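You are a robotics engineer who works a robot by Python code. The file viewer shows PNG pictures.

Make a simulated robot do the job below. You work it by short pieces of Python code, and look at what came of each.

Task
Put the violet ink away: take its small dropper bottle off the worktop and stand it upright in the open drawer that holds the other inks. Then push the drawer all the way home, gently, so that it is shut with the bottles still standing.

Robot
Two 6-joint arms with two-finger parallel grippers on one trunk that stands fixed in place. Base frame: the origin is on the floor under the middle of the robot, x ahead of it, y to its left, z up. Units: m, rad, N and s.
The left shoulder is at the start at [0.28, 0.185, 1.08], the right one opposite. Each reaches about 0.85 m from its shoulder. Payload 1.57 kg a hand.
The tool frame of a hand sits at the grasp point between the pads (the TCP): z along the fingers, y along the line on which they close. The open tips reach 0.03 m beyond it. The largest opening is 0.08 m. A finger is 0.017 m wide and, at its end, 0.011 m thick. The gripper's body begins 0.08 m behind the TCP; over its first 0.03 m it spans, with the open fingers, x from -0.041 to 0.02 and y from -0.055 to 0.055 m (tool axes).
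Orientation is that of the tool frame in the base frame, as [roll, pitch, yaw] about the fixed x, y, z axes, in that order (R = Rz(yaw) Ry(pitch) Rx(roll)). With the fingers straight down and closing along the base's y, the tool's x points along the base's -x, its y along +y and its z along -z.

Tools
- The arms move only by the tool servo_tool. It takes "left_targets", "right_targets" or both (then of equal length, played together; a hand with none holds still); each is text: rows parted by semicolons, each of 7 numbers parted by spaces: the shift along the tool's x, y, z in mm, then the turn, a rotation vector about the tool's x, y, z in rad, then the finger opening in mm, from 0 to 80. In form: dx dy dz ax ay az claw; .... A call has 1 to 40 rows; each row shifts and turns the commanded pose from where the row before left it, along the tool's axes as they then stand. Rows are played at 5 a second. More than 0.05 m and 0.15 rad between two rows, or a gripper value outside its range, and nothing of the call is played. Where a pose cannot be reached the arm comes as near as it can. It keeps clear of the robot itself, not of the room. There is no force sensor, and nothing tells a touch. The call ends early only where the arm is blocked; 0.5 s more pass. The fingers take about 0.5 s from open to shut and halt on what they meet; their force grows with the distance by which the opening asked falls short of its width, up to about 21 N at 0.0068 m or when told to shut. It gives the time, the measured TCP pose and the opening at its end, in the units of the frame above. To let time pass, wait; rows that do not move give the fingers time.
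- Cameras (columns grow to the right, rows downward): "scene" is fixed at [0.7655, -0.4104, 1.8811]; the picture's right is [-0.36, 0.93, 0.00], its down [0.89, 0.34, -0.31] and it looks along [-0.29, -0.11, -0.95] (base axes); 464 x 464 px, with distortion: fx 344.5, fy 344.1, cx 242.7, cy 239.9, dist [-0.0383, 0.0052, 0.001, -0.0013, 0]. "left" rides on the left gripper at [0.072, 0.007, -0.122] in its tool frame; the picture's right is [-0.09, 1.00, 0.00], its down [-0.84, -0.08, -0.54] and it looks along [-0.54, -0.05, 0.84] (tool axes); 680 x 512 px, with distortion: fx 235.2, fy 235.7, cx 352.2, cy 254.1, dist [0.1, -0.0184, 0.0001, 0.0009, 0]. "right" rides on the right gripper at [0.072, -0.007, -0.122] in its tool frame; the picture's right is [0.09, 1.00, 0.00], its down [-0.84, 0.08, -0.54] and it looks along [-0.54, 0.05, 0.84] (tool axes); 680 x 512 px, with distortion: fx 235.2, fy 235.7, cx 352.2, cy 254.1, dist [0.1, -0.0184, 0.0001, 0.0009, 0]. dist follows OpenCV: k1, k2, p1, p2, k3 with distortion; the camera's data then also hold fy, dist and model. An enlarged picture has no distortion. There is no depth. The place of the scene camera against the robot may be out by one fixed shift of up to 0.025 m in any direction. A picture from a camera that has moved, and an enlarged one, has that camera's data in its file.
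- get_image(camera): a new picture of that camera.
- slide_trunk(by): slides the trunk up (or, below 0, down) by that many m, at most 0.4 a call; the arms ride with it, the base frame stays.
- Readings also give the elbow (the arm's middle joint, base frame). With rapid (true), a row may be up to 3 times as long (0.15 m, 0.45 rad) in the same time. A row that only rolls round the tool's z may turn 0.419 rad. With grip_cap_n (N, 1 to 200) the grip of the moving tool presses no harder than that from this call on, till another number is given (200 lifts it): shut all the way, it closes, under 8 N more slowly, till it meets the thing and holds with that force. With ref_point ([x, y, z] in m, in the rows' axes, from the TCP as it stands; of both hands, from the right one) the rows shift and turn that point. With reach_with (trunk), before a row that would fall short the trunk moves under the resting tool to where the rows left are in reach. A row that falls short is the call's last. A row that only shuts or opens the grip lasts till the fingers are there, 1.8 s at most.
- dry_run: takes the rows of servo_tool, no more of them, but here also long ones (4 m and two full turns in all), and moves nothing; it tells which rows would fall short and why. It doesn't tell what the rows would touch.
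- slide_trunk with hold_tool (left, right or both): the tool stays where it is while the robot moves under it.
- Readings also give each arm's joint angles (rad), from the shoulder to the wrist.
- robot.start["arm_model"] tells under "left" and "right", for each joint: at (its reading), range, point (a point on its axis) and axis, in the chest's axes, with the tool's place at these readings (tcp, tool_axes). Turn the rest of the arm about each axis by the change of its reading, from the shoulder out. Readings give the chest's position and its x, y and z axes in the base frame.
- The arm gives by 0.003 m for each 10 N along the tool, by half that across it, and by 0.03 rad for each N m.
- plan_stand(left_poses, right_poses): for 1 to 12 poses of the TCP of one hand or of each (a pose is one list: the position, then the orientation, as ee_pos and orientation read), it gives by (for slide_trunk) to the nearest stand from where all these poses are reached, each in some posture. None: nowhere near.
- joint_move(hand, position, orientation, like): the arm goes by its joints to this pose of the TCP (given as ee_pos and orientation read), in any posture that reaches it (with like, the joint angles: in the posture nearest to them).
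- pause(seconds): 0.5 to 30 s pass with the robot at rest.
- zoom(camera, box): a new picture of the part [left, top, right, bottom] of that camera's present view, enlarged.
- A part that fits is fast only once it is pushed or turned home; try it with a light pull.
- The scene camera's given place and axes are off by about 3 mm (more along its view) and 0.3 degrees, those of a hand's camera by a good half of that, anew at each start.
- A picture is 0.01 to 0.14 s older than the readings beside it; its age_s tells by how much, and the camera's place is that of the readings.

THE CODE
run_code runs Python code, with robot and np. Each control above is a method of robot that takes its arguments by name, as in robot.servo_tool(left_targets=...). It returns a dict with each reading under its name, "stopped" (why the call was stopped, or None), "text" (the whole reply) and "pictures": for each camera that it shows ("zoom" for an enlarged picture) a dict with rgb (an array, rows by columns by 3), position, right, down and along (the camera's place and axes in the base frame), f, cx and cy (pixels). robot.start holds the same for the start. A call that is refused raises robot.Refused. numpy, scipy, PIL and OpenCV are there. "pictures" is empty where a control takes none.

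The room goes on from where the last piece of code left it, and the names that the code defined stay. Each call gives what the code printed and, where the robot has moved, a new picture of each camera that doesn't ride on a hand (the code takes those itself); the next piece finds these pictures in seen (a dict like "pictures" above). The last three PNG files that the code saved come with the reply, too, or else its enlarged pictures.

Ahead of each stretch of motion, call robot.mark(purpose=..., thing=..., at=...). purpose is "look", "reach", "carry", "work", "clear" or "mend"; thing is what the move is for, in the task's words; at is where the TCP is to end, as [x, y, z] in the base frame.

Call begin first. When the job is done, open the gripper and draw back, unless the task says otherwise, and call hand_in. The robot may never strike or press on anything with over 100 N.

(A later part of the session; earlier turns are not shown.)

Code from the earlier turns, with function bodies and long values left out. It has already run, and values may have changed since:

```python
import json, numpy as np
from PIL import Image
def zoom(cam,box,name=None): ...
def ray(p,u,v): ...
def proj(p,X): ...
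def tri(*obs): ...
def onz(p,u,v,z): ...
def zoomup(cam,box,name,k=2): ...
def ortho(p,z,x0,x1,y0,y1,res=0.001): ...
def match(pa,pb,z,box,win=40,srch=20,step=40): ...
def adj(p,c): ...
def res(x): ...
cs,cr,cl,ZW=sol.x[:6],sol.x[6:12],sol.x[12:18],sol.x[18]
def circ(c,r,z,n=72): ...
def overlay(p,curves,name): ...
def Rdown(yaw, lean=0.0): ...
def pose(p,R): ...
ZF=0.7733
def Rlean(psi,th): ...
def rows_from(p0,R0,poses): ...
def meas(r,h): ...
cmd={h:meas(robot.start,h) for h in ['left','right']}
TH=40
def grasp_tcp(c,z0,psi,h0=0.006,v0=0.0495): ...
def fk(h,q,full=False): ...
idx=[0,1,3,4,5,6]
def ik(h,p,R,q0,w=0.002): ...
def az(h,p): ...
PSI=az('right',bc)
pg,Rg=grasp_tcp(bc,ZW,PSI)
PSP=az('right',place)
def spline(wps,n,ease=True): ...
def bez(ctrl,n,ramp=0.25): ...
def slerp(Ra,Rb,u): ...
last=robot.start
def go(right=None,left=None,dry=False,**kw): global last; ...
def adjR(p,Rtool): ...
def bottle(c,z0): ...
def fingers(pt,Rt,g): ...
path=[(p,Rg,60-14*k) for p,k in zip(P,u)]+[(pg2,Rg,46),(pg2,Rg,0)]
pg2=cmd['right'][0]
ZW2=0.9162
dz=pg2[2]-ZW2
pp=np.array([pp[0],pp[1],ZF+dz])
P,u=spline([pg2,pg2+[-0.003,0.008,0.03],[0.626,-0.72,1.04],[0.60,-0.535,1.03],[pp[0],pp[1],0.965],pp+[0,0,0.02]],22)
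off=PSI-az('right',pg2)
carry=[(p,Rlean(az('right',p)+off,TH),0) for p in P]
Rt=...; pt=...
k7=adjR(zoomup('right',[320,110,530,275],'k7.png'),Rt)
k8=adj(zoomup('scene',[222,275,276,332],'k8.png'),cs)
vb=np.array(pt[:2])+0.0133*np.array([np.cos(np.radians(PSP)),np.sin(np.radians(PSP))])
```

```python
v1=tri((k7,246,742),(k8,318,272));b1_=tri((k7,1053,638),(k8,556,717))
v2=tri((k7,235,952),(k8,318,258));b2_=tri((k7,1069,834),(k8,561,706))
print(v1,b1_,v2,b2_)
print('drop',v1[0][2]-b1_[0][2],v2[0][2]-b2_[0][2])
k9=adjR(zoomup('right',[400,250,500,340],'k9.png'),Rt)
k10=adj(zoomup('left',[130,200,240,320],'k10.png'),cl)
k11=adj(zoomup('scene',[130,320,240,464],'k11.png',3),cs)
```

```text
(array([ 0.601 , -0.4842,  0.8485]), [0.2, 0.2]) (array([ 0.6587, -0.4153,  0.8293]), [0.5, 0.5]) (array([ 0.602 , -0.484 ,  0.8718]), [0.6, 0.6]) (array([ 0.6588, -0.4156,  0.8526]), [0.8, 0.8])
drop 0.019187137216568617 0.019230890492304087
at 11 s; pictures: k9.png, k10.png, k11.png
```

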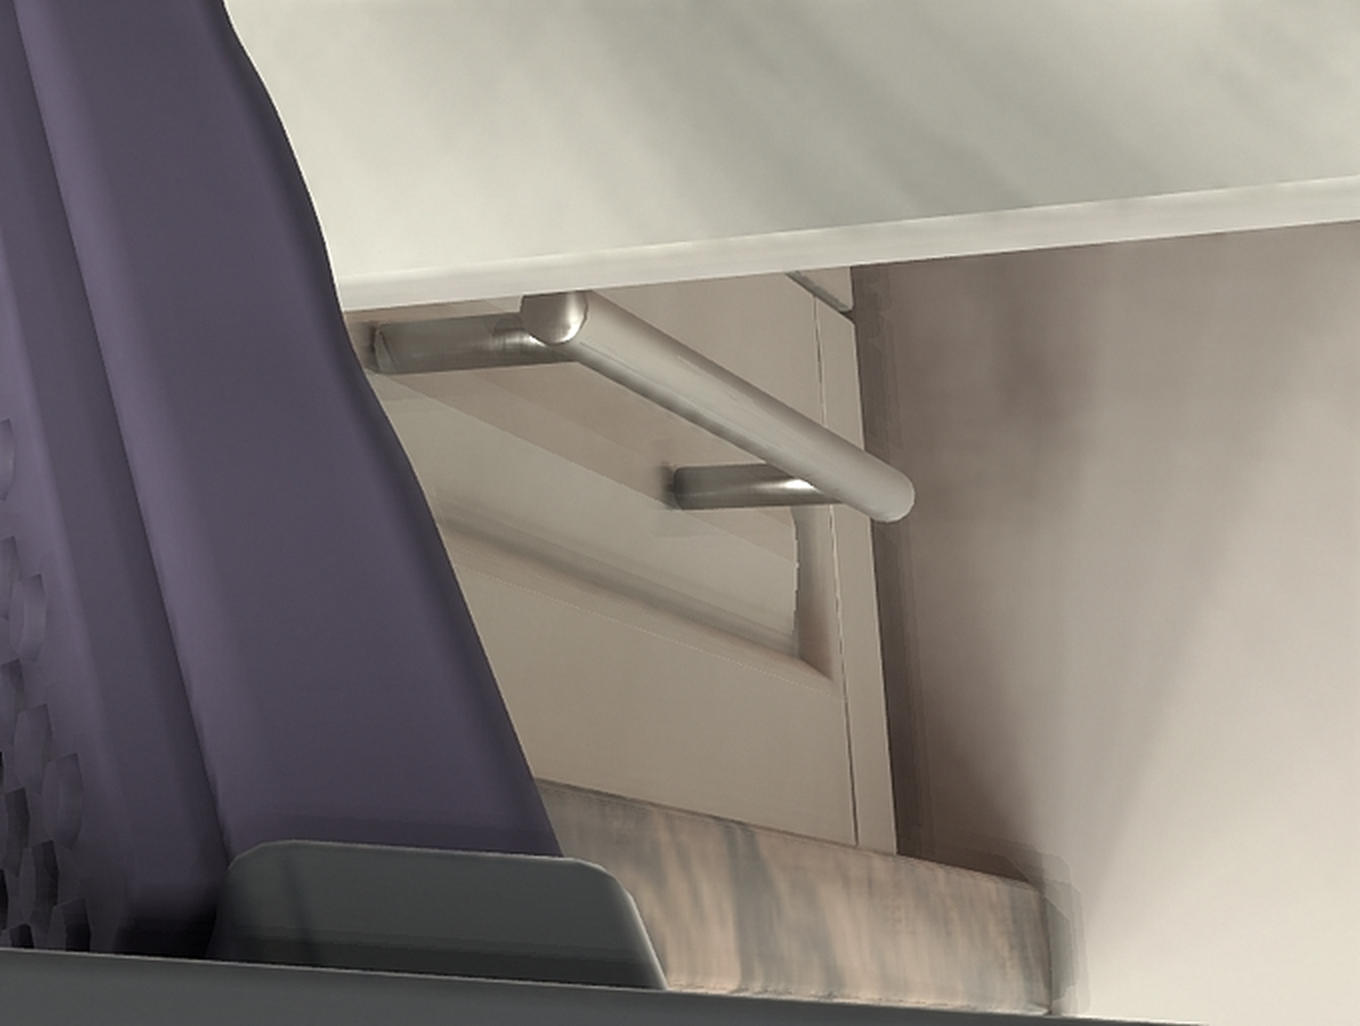

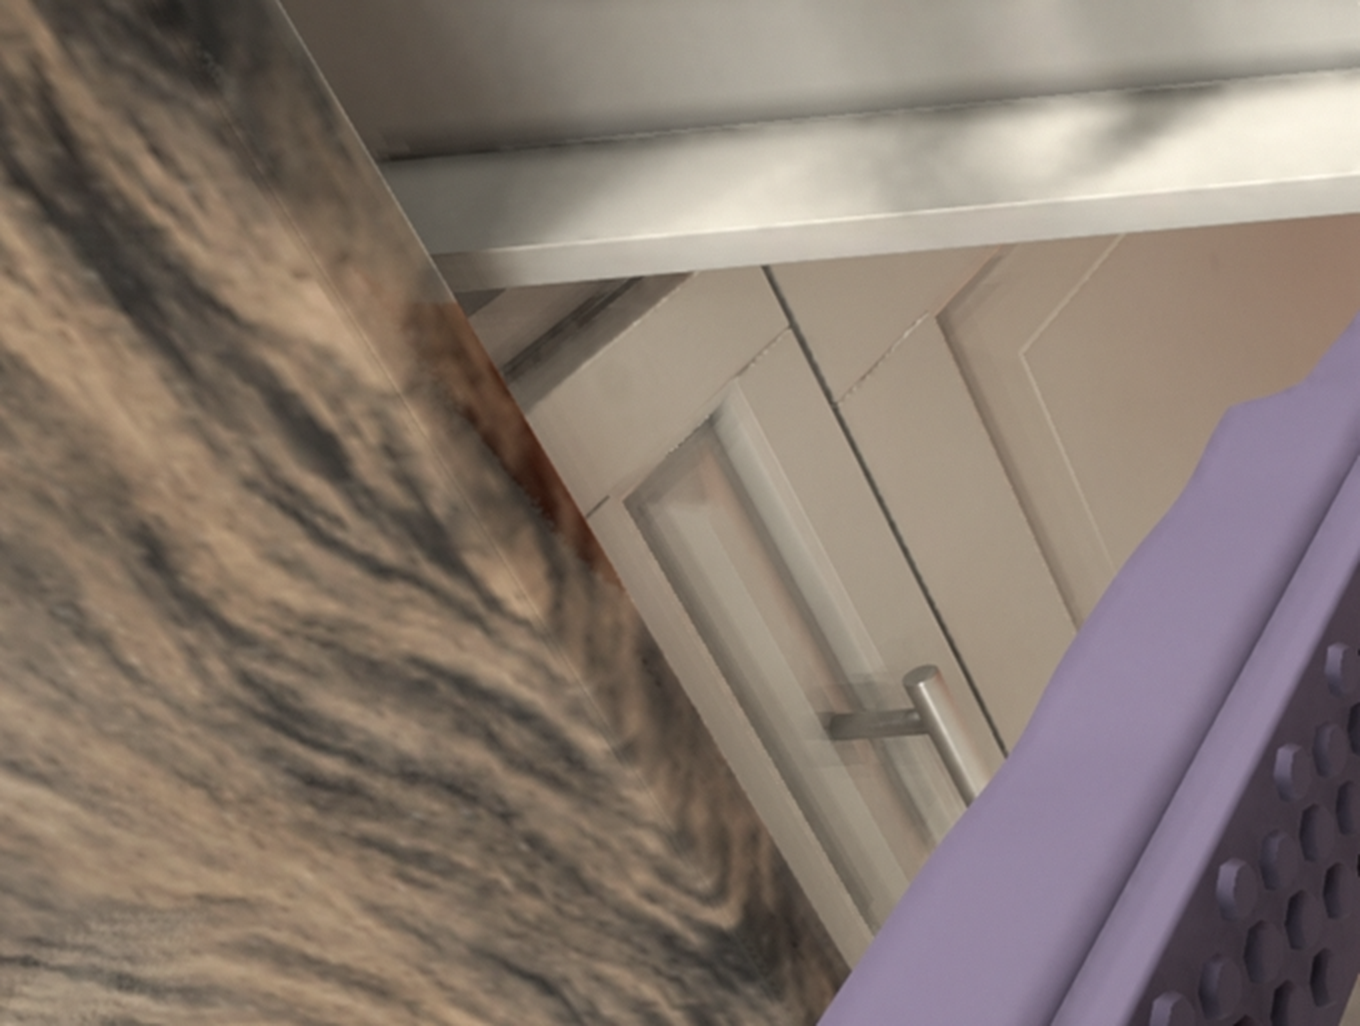

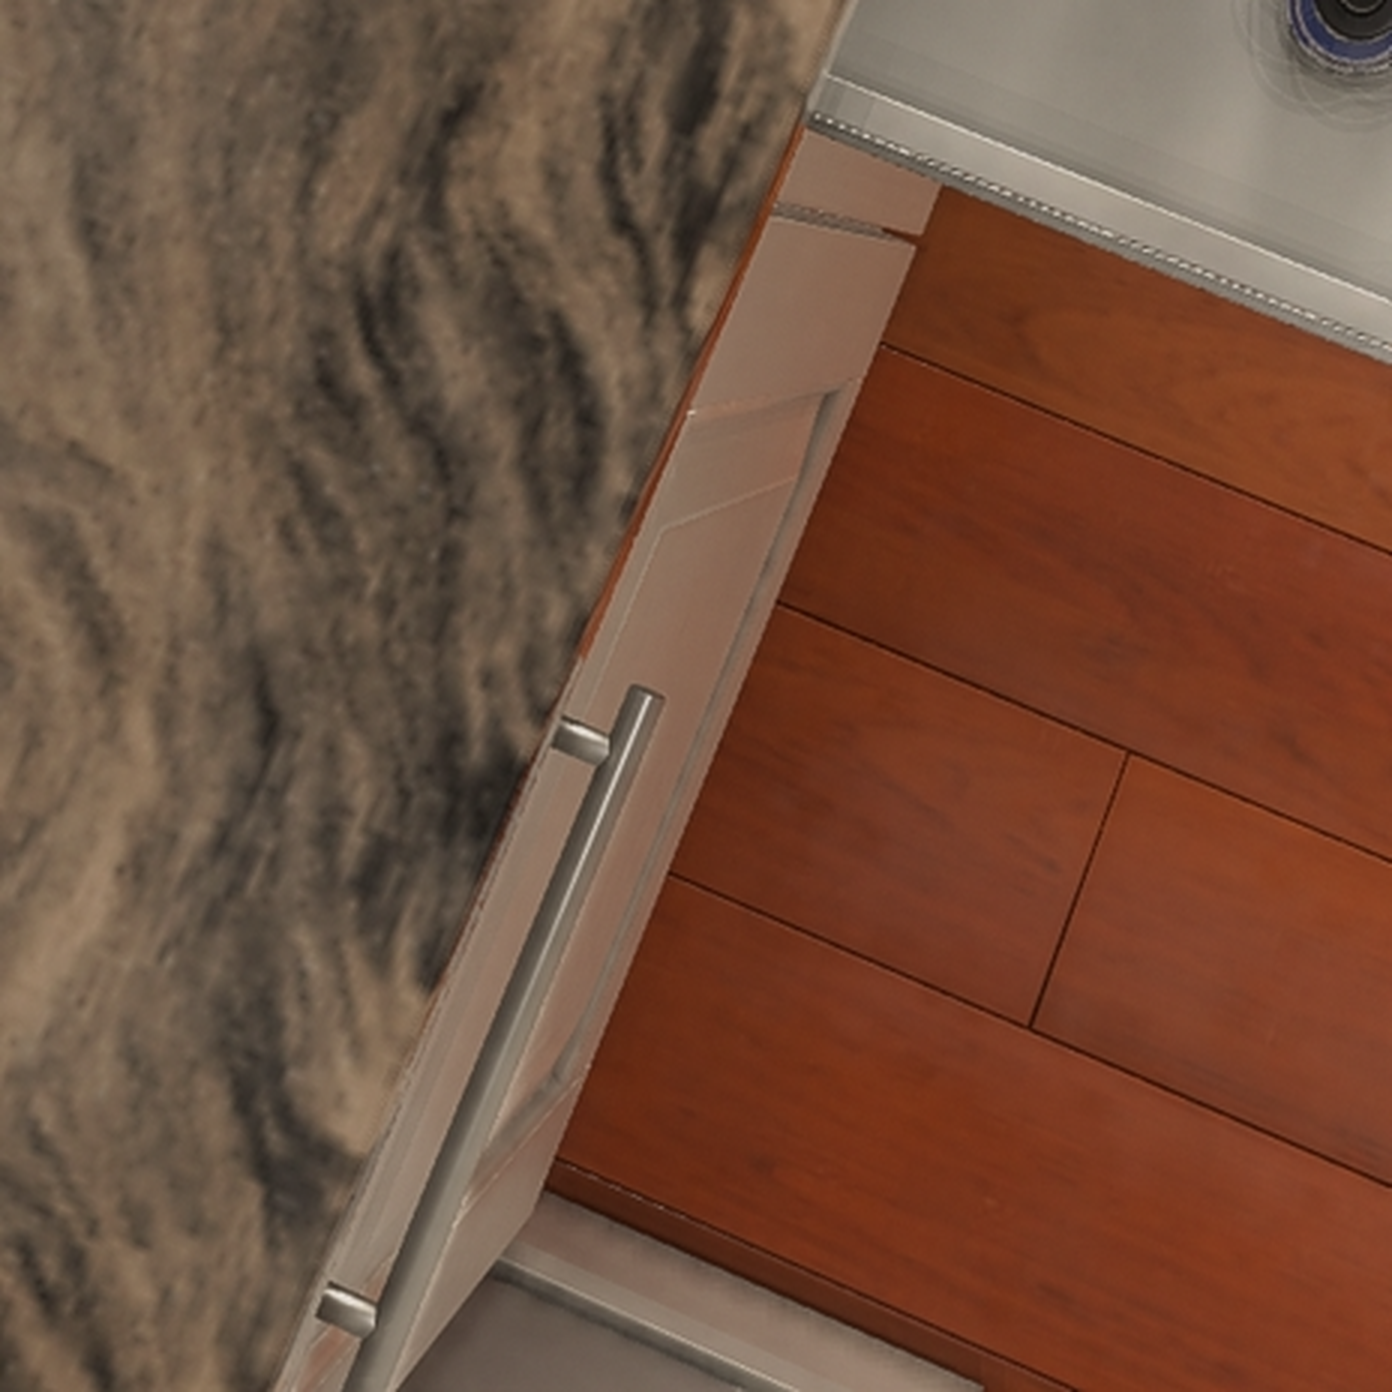

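```python
print('neighbour handle',tri((k9,553,315),(k10,921,676),(k11,648,692)),tri((k10,921,676),(k11,648,692)))
def show(h,poses,q):
    for p,R in poses:
        q,e=ik(h,p,R,q);P_=fk(h,q,True)[2]
        print(p,'q',np.round(q[idx],2),'e',round(e,4),'elbow',P_[3],'wrist',P_[5])
    return q
def push_tcp(x,ybar,R,zbar=0.81,reach=0.016):
    # TCP such that the finger's leading face touches the bar 'reach' beyond the TCP
    z=R[:,2];n=np.array([0,-1.,0]);n=n-z*(n@z)/ (1-z[0]**2) + np.array([1,0,0])*0
    n=np.cross([1,0,0],z);n/=np.linalg.norm(n);n*=-np.sign(n[1])
    w=abs(n@R[:,0])*0.0085+abs(n@R[:,1])*0.011
    return np.array([x,ybar,zbar])-n*(0.006+w)-z*reach
for psi,th in [(-90,35),(-90,45),(-100,40)]:
    R=Rlean(psi,th);print('LEFT',psi,th)
    q=np.array(robot.start['left_joint angles']);p0,R0_=cmd['left'];p1=push_tcp(0.54,-0.225,R)
    us=np.linspace(0,1,6)[1:]
    show('left',[(p0+(p1-p0)*u,Q) for u,Q in zip(us,slerp(R0_,R,us))]+[(push_tcp(0.54,y,R),R) for y in np.linspace(-0.245,-0.545,7)],q)
```

```text
neighbour handle (array([ 0.9286, -0.5441,  0.8087]), [1.1, 0.9, 0.8]) (array([ 0.9281, -0.543 ,  0.8103]), [0.3, 0.3])
LEFT -90 35
[ 0.5862 -0.132   1.1545] q [-0.79  0.26  1.48  0.02  1.28  0.48] e 0.0 elbow [0.3626 0.1016 1.3893] wrist [ 0.5682 -0.1075  1.3774]
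[ 0.5746 -0.15    1.0696] q [-0.81  0.25  1.81  0.1   0.83  0.15] e 0.0 elbow [0.3587 0.1023 1.3905] wrist [ 0.5472 -0.0973  1.2866]
[ 0.5631 -0.168   0.9846] q [-0.82  0.35  2.03  0.39  0.44 -0.43] e 0.0 elbow [0.3795 0.0797 1.3774] wrist [ 0.5356 -0.0865  1.1926]
[ 0.5515 -0.186   0.8997] q [-0.81  0.55  2.12  1.45  0.28 -1.82] e 0.0002 elbow [0.4211 0.0388 1.341 ] wrist [ 0.5337 -0.0782  1.0965]
[ 0.54   -0.2039  0.8148] q [-0.79  0.83  2.08  2.05  0.47 -2.78] e 0.0001 elbow [ 0.4689 -0.0038  1.2749] wrist [ 0.54   -0.075   0.9992]
[ 0.54   -0.2239  0.8148] q [-0.82  0.85  2.02  2.02  0.45 -2.71] e 0.0 elbow [ 0.4639 -0.013   1.2705] wrist [ 0.5399 -0.0949  0.9991]
[ 0.54   -0.2739  0.8148] q [-0.9   0.9   1.86  1.89  0.38 -2.48] e 0.0 elbow [ 0.453  -0.0344  1.2568] wrist [ 0.5399 -0.1449  0.9991]
[ 0.54   -0.3239  0.8148] q [-0.97  0.97  1.68  1.65  0.33 -2.17] e 0.0 elbow [ 0.4439 -0.0544  1.2383] wrist [ 0.5398 -0.1949  0.9991]
[ 0.54   -0.3739  0.8148] q [-1.03  1.05  1.47  1.29  0.31 -1.74] e 0.0001 elbow [ 0.4364 -0.0735  1.2138] wrist [ 0.5398 -0.2448  0.9991]
[ 0.54   -0.4239  0.8148] q [-1.08  1.16  1.2   0.89  0.36 -1.28] e 0.0001 elbow [ 0.43   -0.0918  1.1804] wrist [ 0.5399 -0.2948  0.999 ]
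[ 0.54   -0.4739  0.8148] q [-1.12  1.32  0.83  0.56  0.5  -0.88] e 0.0001 elbow [ 0.424  -0.1083  1.1287] wrist [ 0.5399 -0.3448  0.999 ]
[ 0.54   -0.5239  0.8148] q [-1.15  1.59  0.23  0.34  0.75 -0.6 ] e 0.0145 elbow [ 0.4136 -0.1139  1.0371] wrist [ 0.532  -0.3796  0.998 ]
LEFT -90 45
[ 0.5862 -0.1319  1.1537] q [-0.79  0.23  1.52  0.03  1.22  0.49] e 0.0 elbow [0.357  0.1077 1.3923] wrist [ 0.5631 -0.1006  1.3754]
[ 0.5746 -0.1498  1.0681] q [-0.8   0.21  1.89  0.14  0.72  0.11] e 0.0 elbow [0.3516 0.1115 1.3945] wrist [ 0.5393 -0.0829  1.28  ]
[ 0.5631 -0.1677  0.9824] q [-0.79  0.32  2.12  0.74  0.31 -0.79] e 0.0001 elbow [0.3774 0.087  1.3806] wrist [ 0.5277 -0.065   1.1795]
[ 0.5515 -0.1855  0.8967] q [-0.76  0.58  2.21  2.03  0.42 -2.44] e 0.0002 elbow [0.4314 0.0415 1.3367] wrist [ 0.5286 -0.051   1.0756]
[ 0.54   -0.2034  0.8111] q [-0.72  0.9   2.13  2.2   0.72 -3.02] e 0.0 elbow [ 0.4899 -0.0002  1.2561] wrist [ 0.5399 -0.0444  0.9702]
[ 0.54   -0.2234  0.8111] q [-0.77  0.91  2.08  2.21  0.69 -2.97] e 0.0 elbow [ 0.4834 -0.01    1.2531] wrist [ 0.5399 -0.0644  0.9702]
[ 0.54   -0.2734  0.8111] q [-0.86  0.95  1.93  2.2   0.61 -2.84] e 0.0 elbow [ 0.4687 -0.0322  1.2428] wrist [ 0.5399 -0.1144  0.9702]
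[ 0.54   -0.3234  0.8111] q [-0.93  1.    1.77  2.14  0.52 -2.69] e 0.0 elbow [ 0.4564 -0.052   1.2282] wrist [ 0.5399 -0.1644  0.9702]
[ 0.54   -0.3734  0.8111] q [-0.99  1.07  1.57  2.    0.44 -2.47] e 0.0 elbow [ 0.4462 -0.0703  1.2082] wrist [ 0.5399 -0.2144  0.9702]
[ 0.54   -0.4234  0.8111] q [-1.05  1.15  1.34  1.74  0.37 -2.14] e 0.0001 elbow [ 0.4376 -0.0873  1.1808] wrist [ 0.5398 -0.2643  0.9702]
[ 0.54   -0.4734  0.8111] q [-1.09  1.28  1.04  1.29  0.35 -1.63] e 0.0001 elbow [ 0.4299 -0.1029  1.1416] wrist [ 0.5398 -0.3142  0.9701]
[ 0.54   -0.5234  0.8111] q [-1.13  1.51  0.52  0.7   0.49 -0.97] e 0.0002 elbow [ 0.4212 -0.1132  1.0656] wrist [ 0.5398 -0.3641  0.9701]
LEFT -100 40
[ 0.5865 -0.1317  1.1539] q [-0.78  0.24  1.5   0.04  1.25  0.44] e 0.0 elbow [0.3606 0.1055 1.3909] wrist [ 0.5686 -0.1012  1.3762]
[ 0.5753 -0.1494  1.0685] q [-0.79  0.23  1.84  0.18  0.79  0.  ] e 0.0 elbow [0.3582 0.1075 1.392 ] wrist [ 0.5509 -0.085   1.2827]
[ 0.5642 -0.1672  0.983 ] q [-0.77  0.35  2.05  0.64  0.44 -0.8 ] e 0.0001 elbow [0.3854 0.0841 1.3769] wrist [ 0.5455 -0.0701  1.1852]
[ 0.553  -0.1849  0.8976] q [-0.74  0.59  2.12  1.54  0.42 -2.09] e 0.0001 elbow [0.4368 0.0434 1.3345] wrist [ 0.5516 -0.0606  1.0852]
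[ 0.5418 -0.2026  0.8121] q [-0.71  0.89  2.03  1.83  0.61 -2.8 ] e 0.0 elbow [0.4907 0.005  1.2604] wrist [ 0.5668 -0.0603  0.9846]
[ 0.5418 -0.2226  0.8121] q [-0.75  0.9   1.97  1.82  0.59 -2.73] e 0.0 elbow [ 0.4854 -0.0049  1.2563] wrist [ 0.5668 -0.0802  0.9845]
[ 0.5418 -0.2726  0.8121] q [-0.83  0.95  1.82  1.75  0.54 -2.55] e 0.0 elbow [ 0.4736 -0.0276  1.2432] wrist [ 0.5668 -0.1302  0.9845]
[ 0.5418 -0.3226  0.8121] q [-0.91  1.01  1.65  1.62  0.5  -2.33] e 0.0 elbow [ 0.4634 -0.0484  1.2255] wrist [ 0.5668 -0.1802  0.9845]
[ 0.5418 -0.3726  0.8121] q [-0.97  1.09  1.44  1.42  0.47 -2.05] e 0.0 elbow [ 0.4547 -0.0677  1.2018] wrist [ 0.5667 -0.2302  0.9845]
[ 0.5418 -0.4226  0.8121] q [-1.02  1.19  1.18  1.16  0.48 -1.71] e 0.0 elbow [ 0.4471 -0.0858  1.1691] wrist [ 0.5667 -0.2801  0.9845]
[ 0.5418 -0.4726  0.8121] q [-1.06  1.35  0.82  0.85  0.57 -1.32] e 0.0001 elbow [ 0.4397 -0.1016  1.118 ] wrist [ 0.5667 -0.3301  0.9844]
[ 0.5418 -0.5226  0.8121] q [-1.1   1.62  0.23  0.58  0.76 -0.95] e 0.0148 elbow [ 0.427  -0.1064  1.0297] wrist [ 0.5574 -0.3653  0.9841]
at 11 s; pictures: none, as the robot has not moved
```

```python
p0,Rc=cmd['right'];pz=p0-[0,0,0.0197]
down=[(p0-np.array([0,0,d]),Rc,0) for d in [0.005,0.011,0.0155,0.0183,0.0197]]
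go(right=down)
pt,Rt=meas(last,'right')
k12=adjR(zoomup('right',[320,110,530,275],'k12.png'),Rt)
```

```text
stopped None t 12.2 chest [0.2804, 0.0003, 1.0803]
right [ 0.5901 -0.473   0.8458] err mm [-0.1739 -0.0475 -0.3706] rot err [-0.0001  0.0017 -0.0014] grip 0.029 q [0.745, 0.695, 0.0, 2.428, 0.005, -0.675, -0.002]
at 12 s; pictures: scene, k12.png
```

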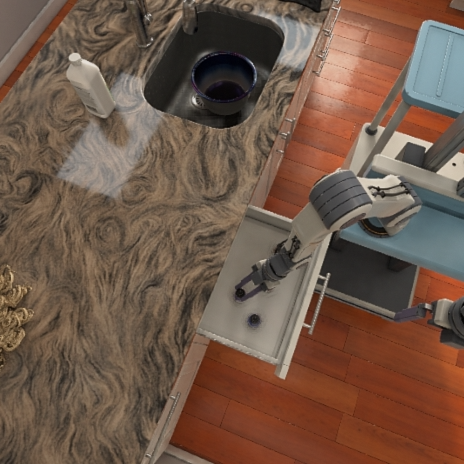

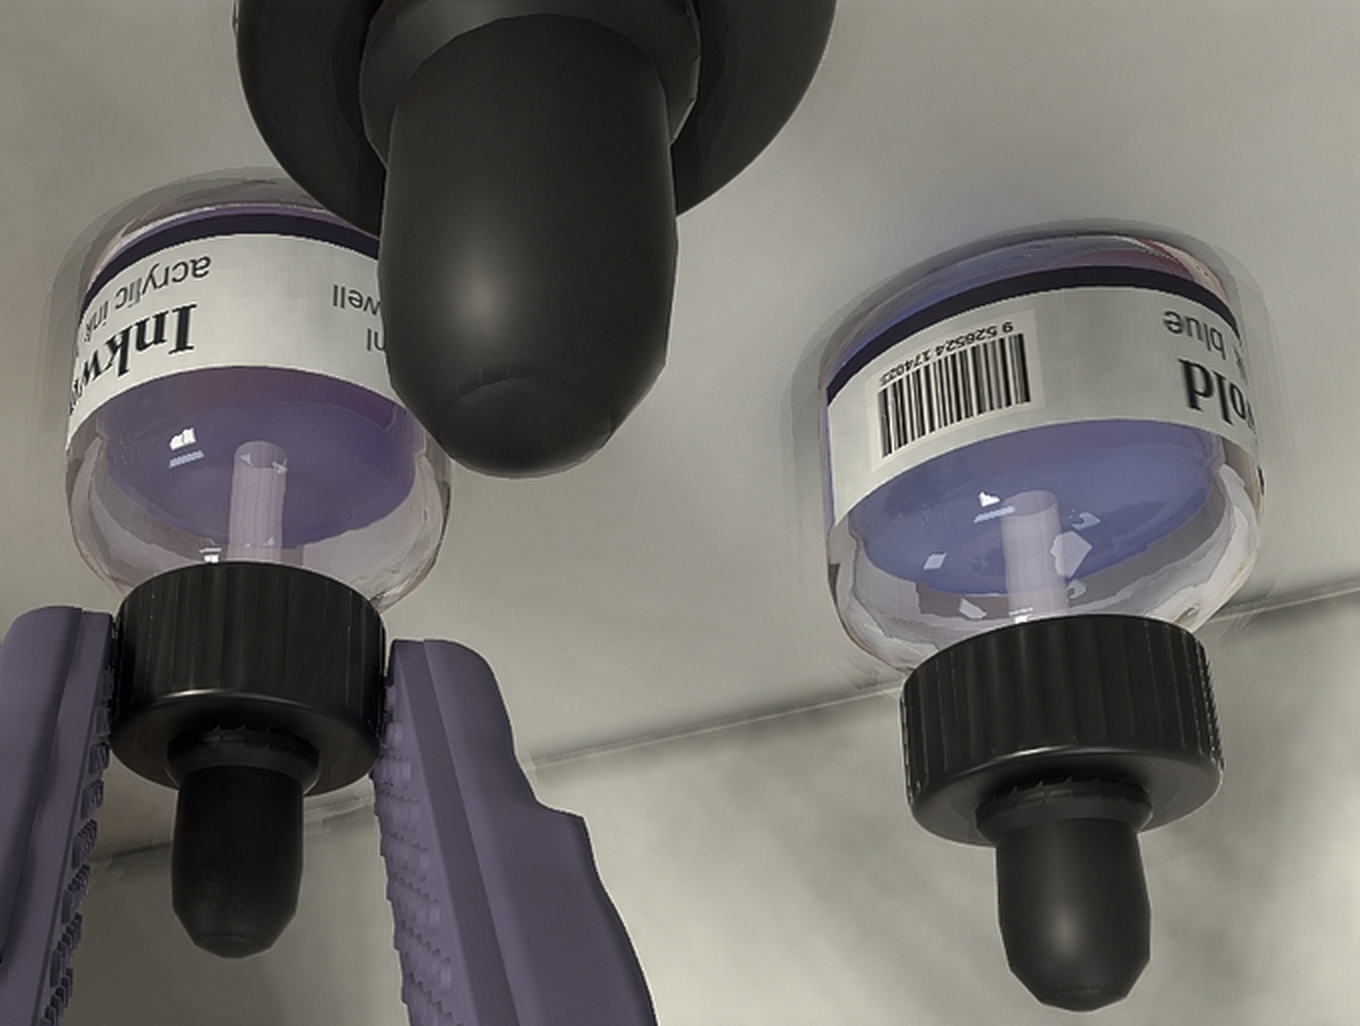

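```python
k13=adj(zoomup('scene',[222,275,276,332],'k13.png'),cs)
# violet xy from before (straight descent)
def zat(p,u,v,xy):
    o,d=ray(p,u,v);t=((np.array(xy)-o[:2])@d[:2])/(d[:2]@d[:2]);return o+t*d
print(zat(k12,235,953,v2[0][:2]),zat(k12,1080,1005,b2_[0][:2]))
p0,Rc=cmd['right'];off=PSP-az('right',p0)
park=np.array([0.50,-0.56,1.13])
P,u=spline([p0,p0+[0,0,0.06],p0+[-0.004,-0.004,0.13],[0.55,-0.52,1.08],park],13)
print(off)
retreat=[(p0,Rc,40),(p0,Rc,50),(p0,Rc,50)]+[(p,Rlean(az('right',p)+off,TH),50+30*min(1,max(0,(k-0.3)/0.5))) for p,k in zip(P,u)]
q=np.array(last['right_joint angles'])
show('right',[(p,R) for p,R,g in retreat[3:]],q)
go(right=retreat,dry=True)
XP=0.55;PS=-73
def push_pose(y):
    k=np.clip((-0.235-y)/0.309,0,1)
    R=Rlean(PS,15+(48-15)*(0.75*k+0.25*k*k))
    return push_tcp(XP,y,R),R
p0,R0_=cmd['left'];p1,R1=push_pose(-0.225)
P,u=bez([p0,p0+[-0.02,-0.03,-0.12],p1+[0,0.045,0.10],p1],14)
appr=list(zip(P,slerp(R0_,R1,np.minimum(1,u*1.1)),80*np.clip(1-u*1.3,0,1)))
pushp=[(*push_pose(y),0) for y in np.linspace(-0.245,-0.55,12)]
show('left',[(p,R) for p,R,g in appr[::2]+pushp],np.array(robot.start['left_joint angles']))
go(left=appr+pushp,dry=True)
```

```text
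[ 0.6025 -0.4835  0.8532] [ 0.6587 -0.4165  0.8528]
-7.105427357601002e-15
[ 0.5903 -0.473   0.8536] q [ 0.75  0.67  2.43 -0.   -0.66  0.  ] e 0.0 elbow [ 0.4502 -0.3427  1.3158] wrist [ 0.4844 -0.3745  1.026 ]
[ 0.5903 -0.473   0.8742] q [ 0.75  0.59  2.44 -0.   -0.6   0.  ] e 0.0 elbow [ 0.4366 -0.33    1.3327] wrist [ 0.4844 -0.3745  1.0466]
[ 0.5903 -0.473   0.9032] q [ 0.75  0.49  2.45 -0.   -0.5   0.  ] e 0.0 elbow [ 0.4161 -0.311   1.3539] wrist [ 0.4844 -0.3745  1.0756]
[ 0.5895 -0.4737  0.9343] q [ 0.75  0.38  2.45 -0.   -0.38  0.  ] e 0.0 elbow [ 0.3931 -0.2901  1.3726] wrist [ 0.4838 -0.375   1.1066]
[ 0.5873 -0.4759  0.9652] q [ 0.76  0.28  2.43 -0.   -0.26  0.  ] e 0.0 elbow [ 0.37   -0.2698  1.3869] wrist [ 0.4824 -0.3764  1.1375]
[ 0.5833 -0.4805  0.9956] q [ 0.77  0.18  2.4  -0.   -0.14  0.  ] e 0.0 elbow [ 0.3484 -0.2511  1.3969] wrist [ 0.4798 -0.3794  1.1679]
[ 0.5756 -0.4903  1.024 ] q [ 0.8   0.11  2.36 -0.   -0.03  0.  ] e 0.0 elbow [ 0.3303 -0.2364  1.403 ] wrist [ 0.4751 -0.3863  1.1963]
[ 0.5652 -0.5031  1.0503] q [ 0.84  0.06  2.31  0.    0.07 -0.  ] e 0.0 elbow [ 0.3162 -0.2247  1.4065] wrist [ 0.4688 -0.3953  1.2226]
[ 0.5528 -0.5171  1.0751] q [ 0.88  0.01  2.26  0.    0.17 -0.  ] e 0.0 elbow [ 0.3056 -0.2154  1.4085] wrist [ 0.4611 -0.4052  1.2474]
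[ 0.5372 -0.5315  1.0976] q [ 0.93 -0.02  2.21  0.    0.26 -0.  ] e 0.0 elbow [ 0.2975 -0.2078  1.4097] wrist [ 0.4511 -0.4153  1.27  ]
[ 0.5192 -0.5458  1.1154] q [ 0.99 -0.04  2.16  0.    0.32 -0.  ] e 0.0 elbow [ 0.2922 -0.2026  1.4102] wrist [ 0.4394 -0.4251  1.2877]
[ 0.5052 -0.5562  1.1263] q [ 1.03 -0.05  2.14  0.    0.36 -0.  ] e 0.0 elbow [ 0.2898 -0.2002  1.4104] wrist [ 0.4303 -0.4324  1.2987]
[ 0.5  -0.56  1.13] q [ 1.04 -0.06  2.12  0.    0.37 -0.  ] e 0.0 elbow [ 0.2891 -0.1996  1.4105] wrist [ 0.4269 -0.4352  1.3024]
dry: every row is in reach
[ 0.5964 -0.116   1.2314] q [-0.76  0.38  1.03 -0.    1.73  0.73] e 0.0 elbow [0.3916 0.0792 1.3729] wrist [ 0.5952 -0.115   1.4564]
[ 0.5875 -0.1275  1.176 ] q [-0.8   0.31  1.32 -0.    1.47  0.58] e 0.0 elbow [0.3747 0.0889 1.3821] wrist [ 0.5797 -0.1203  1.4008]
[ 0.5765 -0.1403  1.1028] q [-0.83  0.3   1.59  0.    1.15  0.37] e 0.0 elbow [0.3679 0.0894 1.3843] wrist [ 0.562  -0.1231  1.3267]
[ 0.5666 -0.1524  1.0293] q [-0.86  0.34  1.79  0.03  0.86  0.14] e 0.0 elbow [0.3744 0.0764 1.3779] wrist [ 0.5478 -0.1241  1.2517]
[ 0.5579 -0.1658  0.9559] q [-0.88  0.45  1.92  0.08  0.58 -0.13] e 0.0 elbow [0.3921 0.0503 1.3606] wrist [ 0.5379 -0.1257  1.1764]
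[ 0.5513 -0.1828  0.883 ] q [-0.9   0.62  1.96  0.24  0.34 -0.51] e 0.0 elbow [0.4167 0.0144 1.3282] wrist [ 0.5329 -0.131   1.1012]
[ 0.5488 -0.201   0.8288] q [-0.92  0.77  1.91  0.4   0.23 -0.73] e 0.0 elbow [ 0.4341 -0.0171  1.2915] wrist [ 0.5317 -0.1453  1.0462]
[ 0.5487 -0.2242  0.8209] q [-0.95  0.82  1.84  0.38  0.24 -0.68] e 0.0 elbow [ 0.4337 -0.0297  1.2789] wrist [ 0.5307 -0.1655  1.0373]
[ 0.5485 -0.2515  0.8201] q [-0.98  0.85  1.77  0.41  0.23 -0.68] e 0.0 elbow [ 0.4309 -0.0396  1.27  ] wrist [ 0.5279 -0.1845  1.0338]
[ 0.5484 -0.2789  0.8192] q [-1.01  0.89  1.71  0.44  0.22 -0.68] e 0.0 elbow [ 0.4281 -0.0493  1.2602] wrist [ 0.5251 -0.2031  1.0297]
[ 0.5482 -0.3063  0.8182] q [-1.03  0.93  1.64  0.47  0.21 -0.69] e 0.0 elbow [ 0.4254 -0.0588  1.2494] wrist [ 0.5221 -0.2214  1.0249]
[ 0.548  -0.3337  0.8172] q [-1.06  0.97  1.56  0.51  0.19 -0.7 ] e 0.0 elbow [ 0.4227 -0.0682  1.2374] wrist [ 0.5191 -0.2395  1.0194]
[ 0.5477 -0.3612  0.8161] q [-1.08  1.01  1.48  0.55  0.18 -0.71] e 0.0 elbow [ 0.42   -0.0773  1.2242] wrist [ 0.5159 -0.2574  1.0132]
[ 0.5475 -0.3887  0.8149] q [-1.1   1.06  1.4   0.59  0.16 -0.73] e 0.0 elbow [ 0.4173 -0.0863  1.2094] wrist [ 0.5127 -0.2752  1.0061]
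[ 0.5473 -0.4163  0.8137] q [-1.12  1.12  1.3   0.62  0.15 -0.74] e 0.0 elbow [ 0.4145 -0.0949  1.1928] wrist [ 0.5095 -0.293   0.9981]
[ 0.5471 -0.4439  0.8124] q [-1.14  1.18  1.2   0.65  0.13 -0.75] e 0.0 elbow [ 0.4116 -0.1031  1.1738] wrist [ 0.5063 -0.3108  0.9892]
[ 0.5469 -0.4716  0.8111] q [-1.16  1.25  1.07  0.65  0.12 -0.73] e 0.0 elbow [ 0.4086 -0.1107  1.1517] wrist [ 0.5031 -0.3287  0.9793]
[ 0.5467 -0.4994  0.8098] q [-1.18  1.33  0.93  0.59  0.12 -0.65] e 0.0 elbow [ 0.4052 -0.1173  1.1249] wrist [ 0.5    -0.3468  0.9684]
[ 0.5465 -0.5273  0.8087] q [-1.2   1.44  0.71  0.36  0.17 -0.4 ] e 0.0001 elbow [ 0.4011 -0.1221  1.0886] wrist [ 0.4976 -0.3673  0.9591]
dry: left hand would fall short: row 23, 24, 25, 26 (row 23: the arm would meet the other arm; short by 0.024 m and 0.052 rad; no clear posture reaches the last pose from here; with reach_with the robot looks for a place from which the rows are in reach)
at 12 s; pictures: scene, k13.png
```

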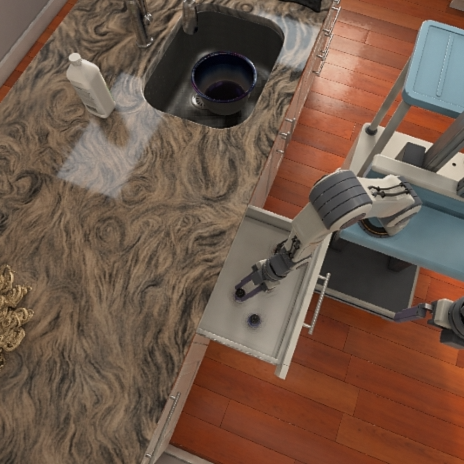

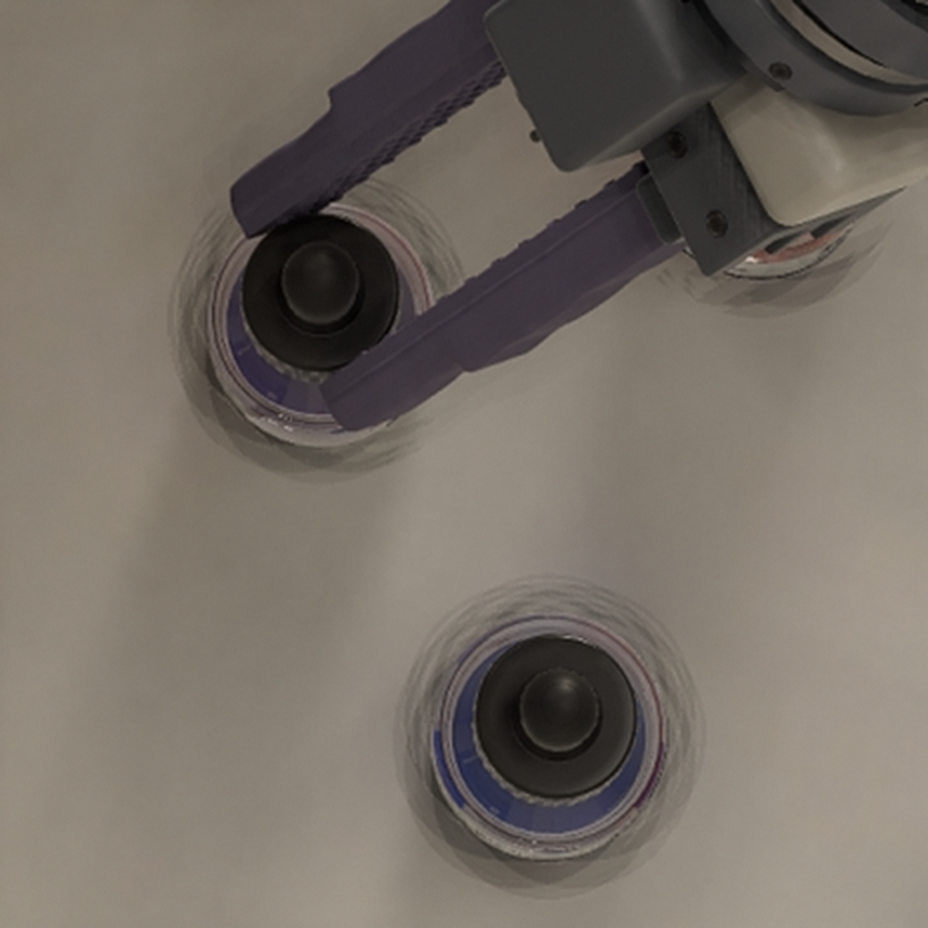

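```python
rr=retreat[3:]
ll=[(*cmd['left'],80)]*len(rr)+appr+pushp
rr2=rr+[rr[-1]]*(len(ll)-len(rr))
ok=go(right=rr2,left=ll,dry=True)
if ok:
    robot.mark(purpose='clear',thing='violet ink bottle',at=park.tolist())
    go(right=retreat)
    k14=adj(zoomup('left',[20,20,330,250],'k14.png'),cl)
    k15=adj(zoomup('scene',[185,195,345,395],'k15.png'),cs)
```

```text
dry: every row is in reach
stopped None t 16.5 chest [0.2804, 0.0003, 1.0803]
right [ 0.5004 -0.5601  1.1296] err mm [ 0.4 -0.1 -0.4] rot err [ 0.0011 -0.0017 -0.0025] grip 0.08 q [1.038, -0.058, 0.0, 2.126, -0.003, 0.375, 0.005]
at 16 s; pictures: scene, k14.png, k15.png
```

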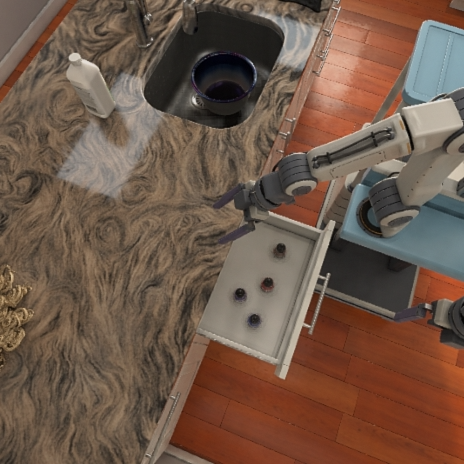

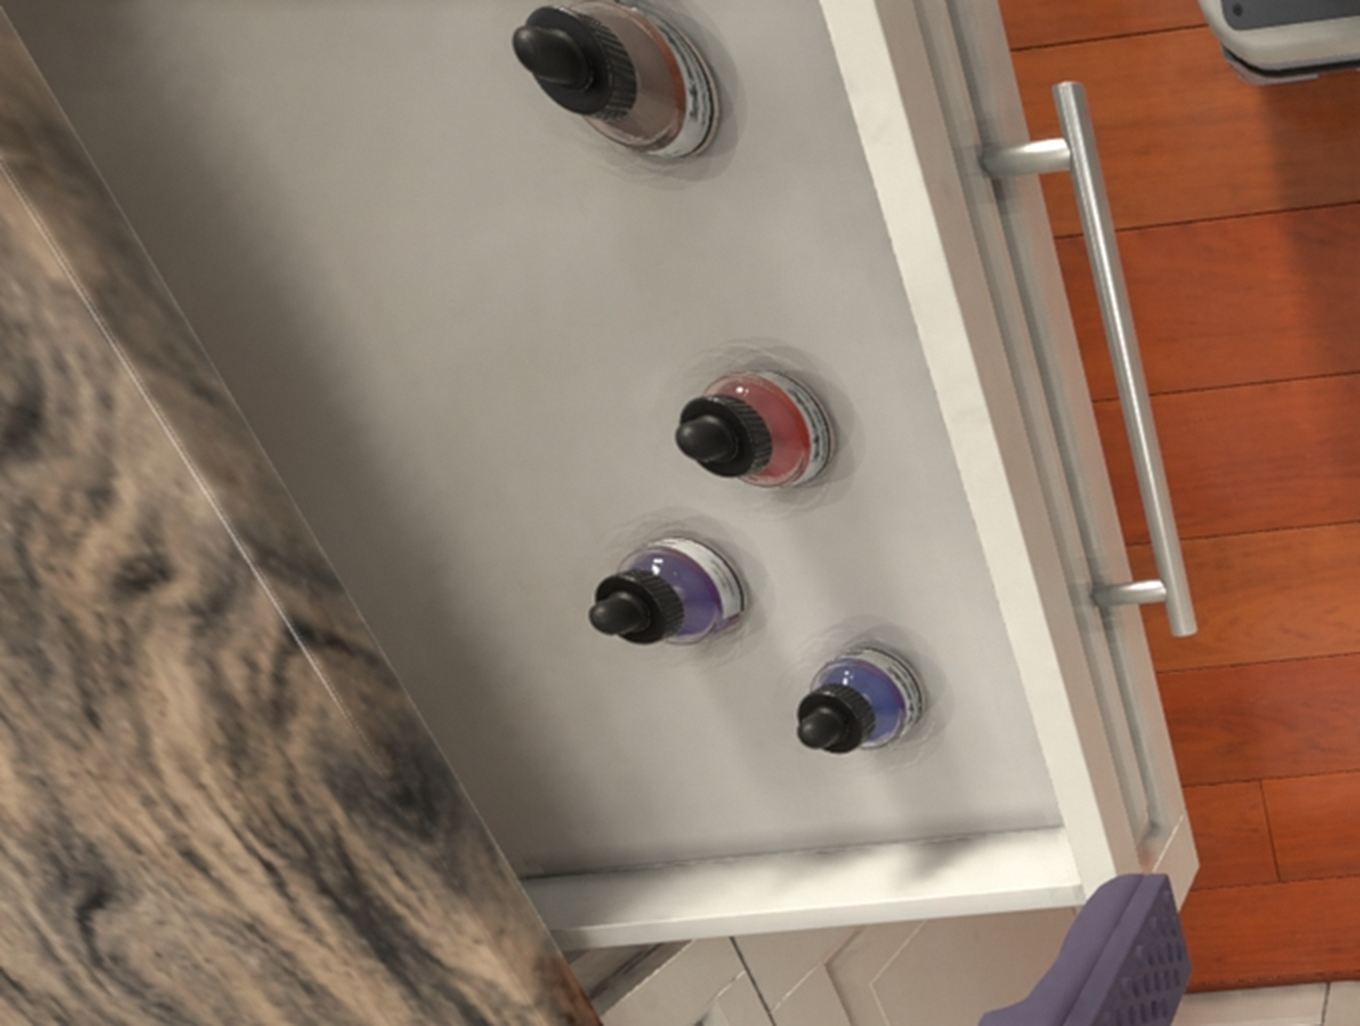

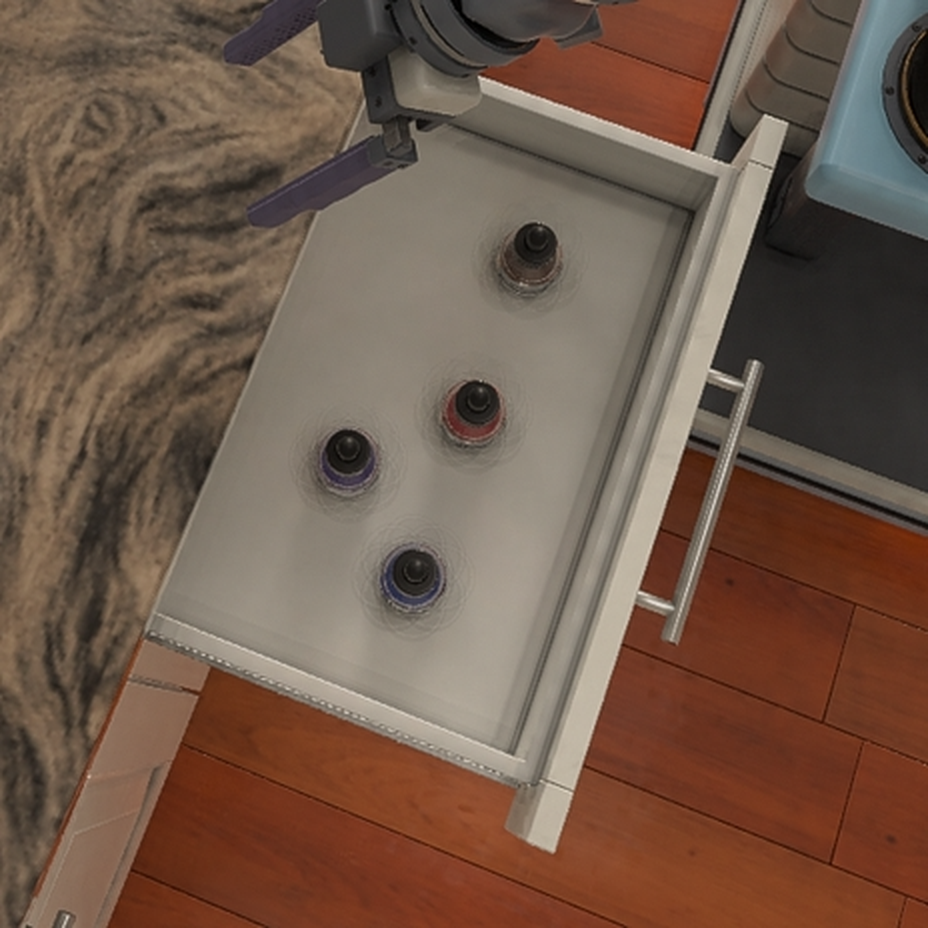

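```python
if go(left=appr+pushp,dry=True):
    robot.mark(purpose='reach',thing='drawer handle',at=appr[-1][0].tolist())
    go(left=appr)
    h3=robot.get_image(camera='left')['pictures']['left'];Image.fromarray(h3['rgb']).resize((1360,1024),Image.LANCZOS).save('h3.png')
    R_startL=meas(robot.start,'left')[1]
    def adjL(p,Rtool):
        T=Rtool@R_startL.T
        return adj(p,np.r_[T@cl[:3],T@cl[3:]])
    pt,Rt=meas(last,'left');H3=adjL(h3,Rt)
    xs=np.linspace(0.44,0.639,30)
    bar=lambda y:np.stack([xs,np.full(30,y),np.full(30,0.81)],1)
    overlay(H3,[(bar(-0.2446),(0,255,0))]+fingers(pt,Rt,0),'o1.png')
```

```text
dry: every row is in reach
stopped None t 19.8 chest [0.2804, 0.0004, 1.0803]
left [ 0.5495 -0.2044  0.8221] err mm [ 0.7107 -0.0871  0.9313] rot err [ 0.001   0.0029 -0.0032] grip 0.0 q [-0.923, 0.796, 0.0, 1.89, 0.403, 0.232, -0.735]
at 20 s; pictures: scene, h3.png, o1.png
```

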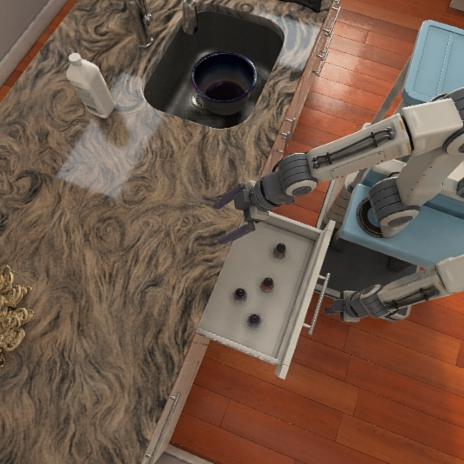

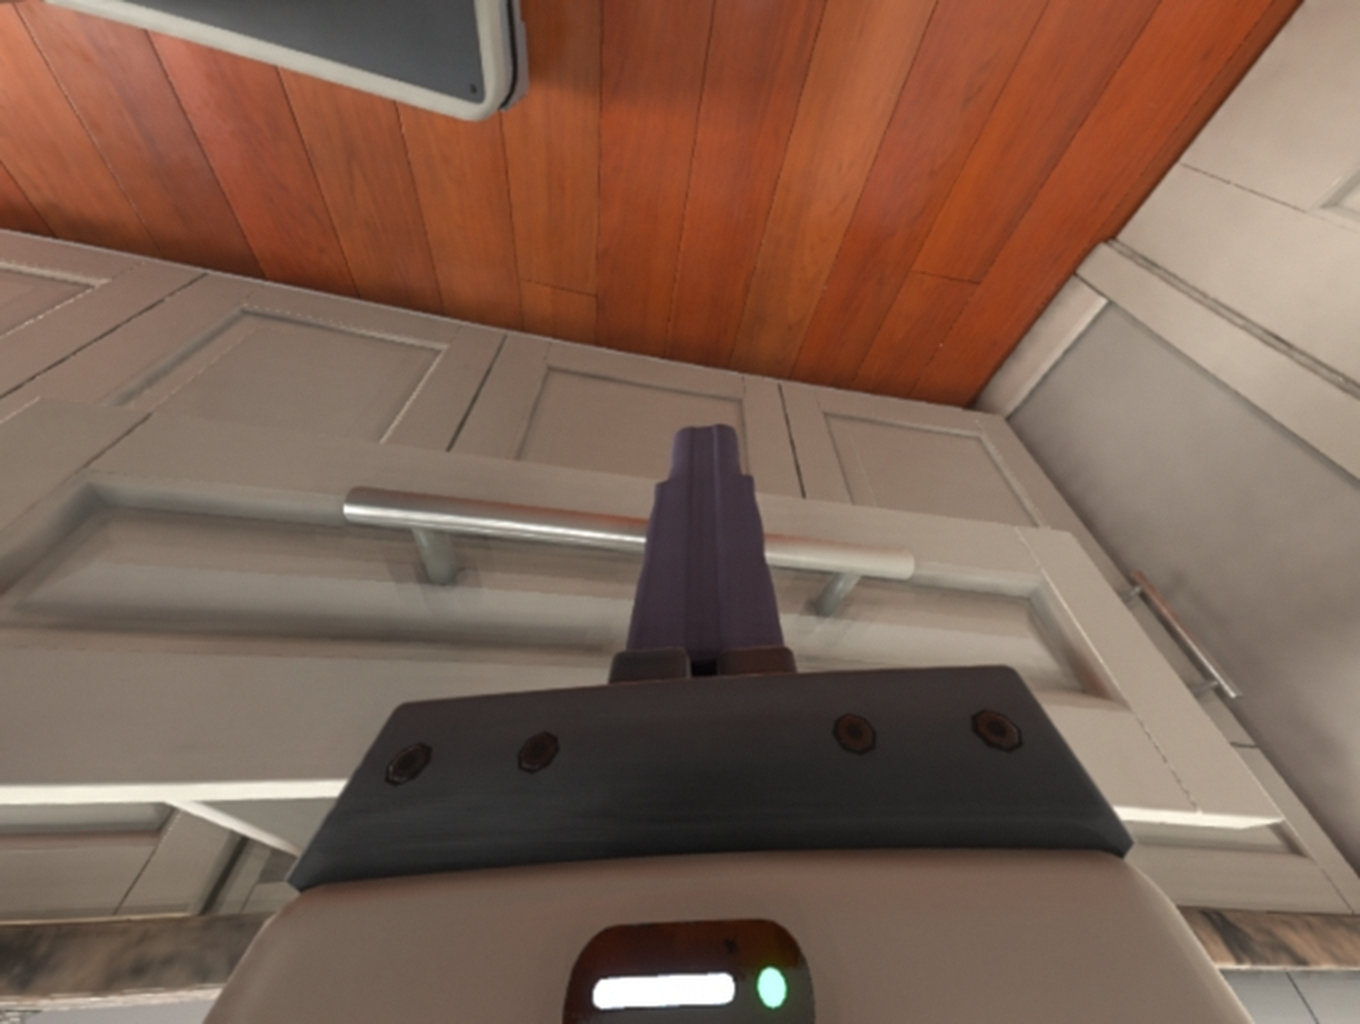

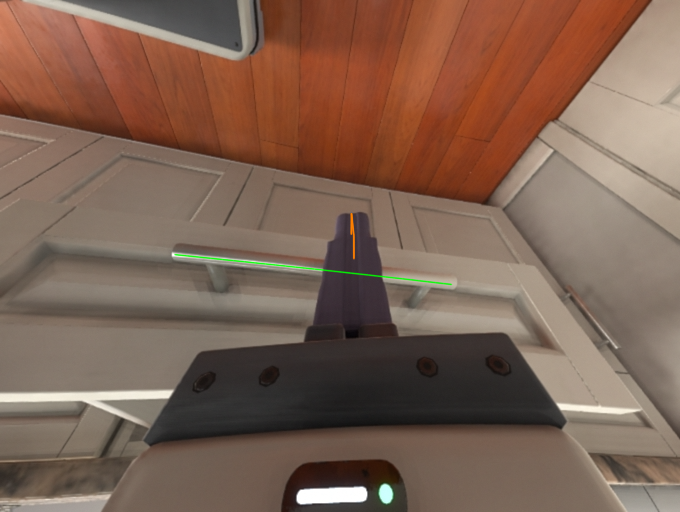

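```python
steps=np.array([4,6,6,6,7,9,11,13,14,15,15,15,15,15,15,15,15,15,15,15,14,13,11,9,7,5,3.])
steps*=304/steps.sum()
ys=-0.225-np.cumsum(steps)/1000
path=[(*push_pose(y),0) for y in ys]
if go(left=path,dry=True):
    robot.mark(purpose='work',thing='drawer',at=push_pose(-0.546)[0].tolist())
    go(left=path)
    h4=robot.get_image(camera='left')['pictures']['left'];Image.fromarray(h4['rgb']).resize((1360,1024),Image.LANCZOS).save('h4.png')
    k16=adj(zoomup('scene',[130,190,300,464],'k16.png',3),cs)
    pt,Rt=meas(last,'left');H4=adjL(h4,Rt)
    overlay(k16,[(bar(ys[-1]),(0,255,0)),(bar(-0.5437),(255,0,0)),(bar(-0.5437)+[0.489,0,0],(255,0,0))],'o1.png')
```

```text
dry: every row is in reach
stopped None t 25.8 chest [0.2804, 0.0002, 1.0802]
left [ 0.5478 -0.5063  0.8084] err mm [ 1.166  -0.1008 -1.0277] rot err [ 0.0008  0.0014 -0.0026] grip 0.0 q [-1.182, 1.351, 0.0, 0.883, 0.574, 0.126, -0.635]
at 26 s; pictures: scene, h4.png, k16.png, o1.png
```

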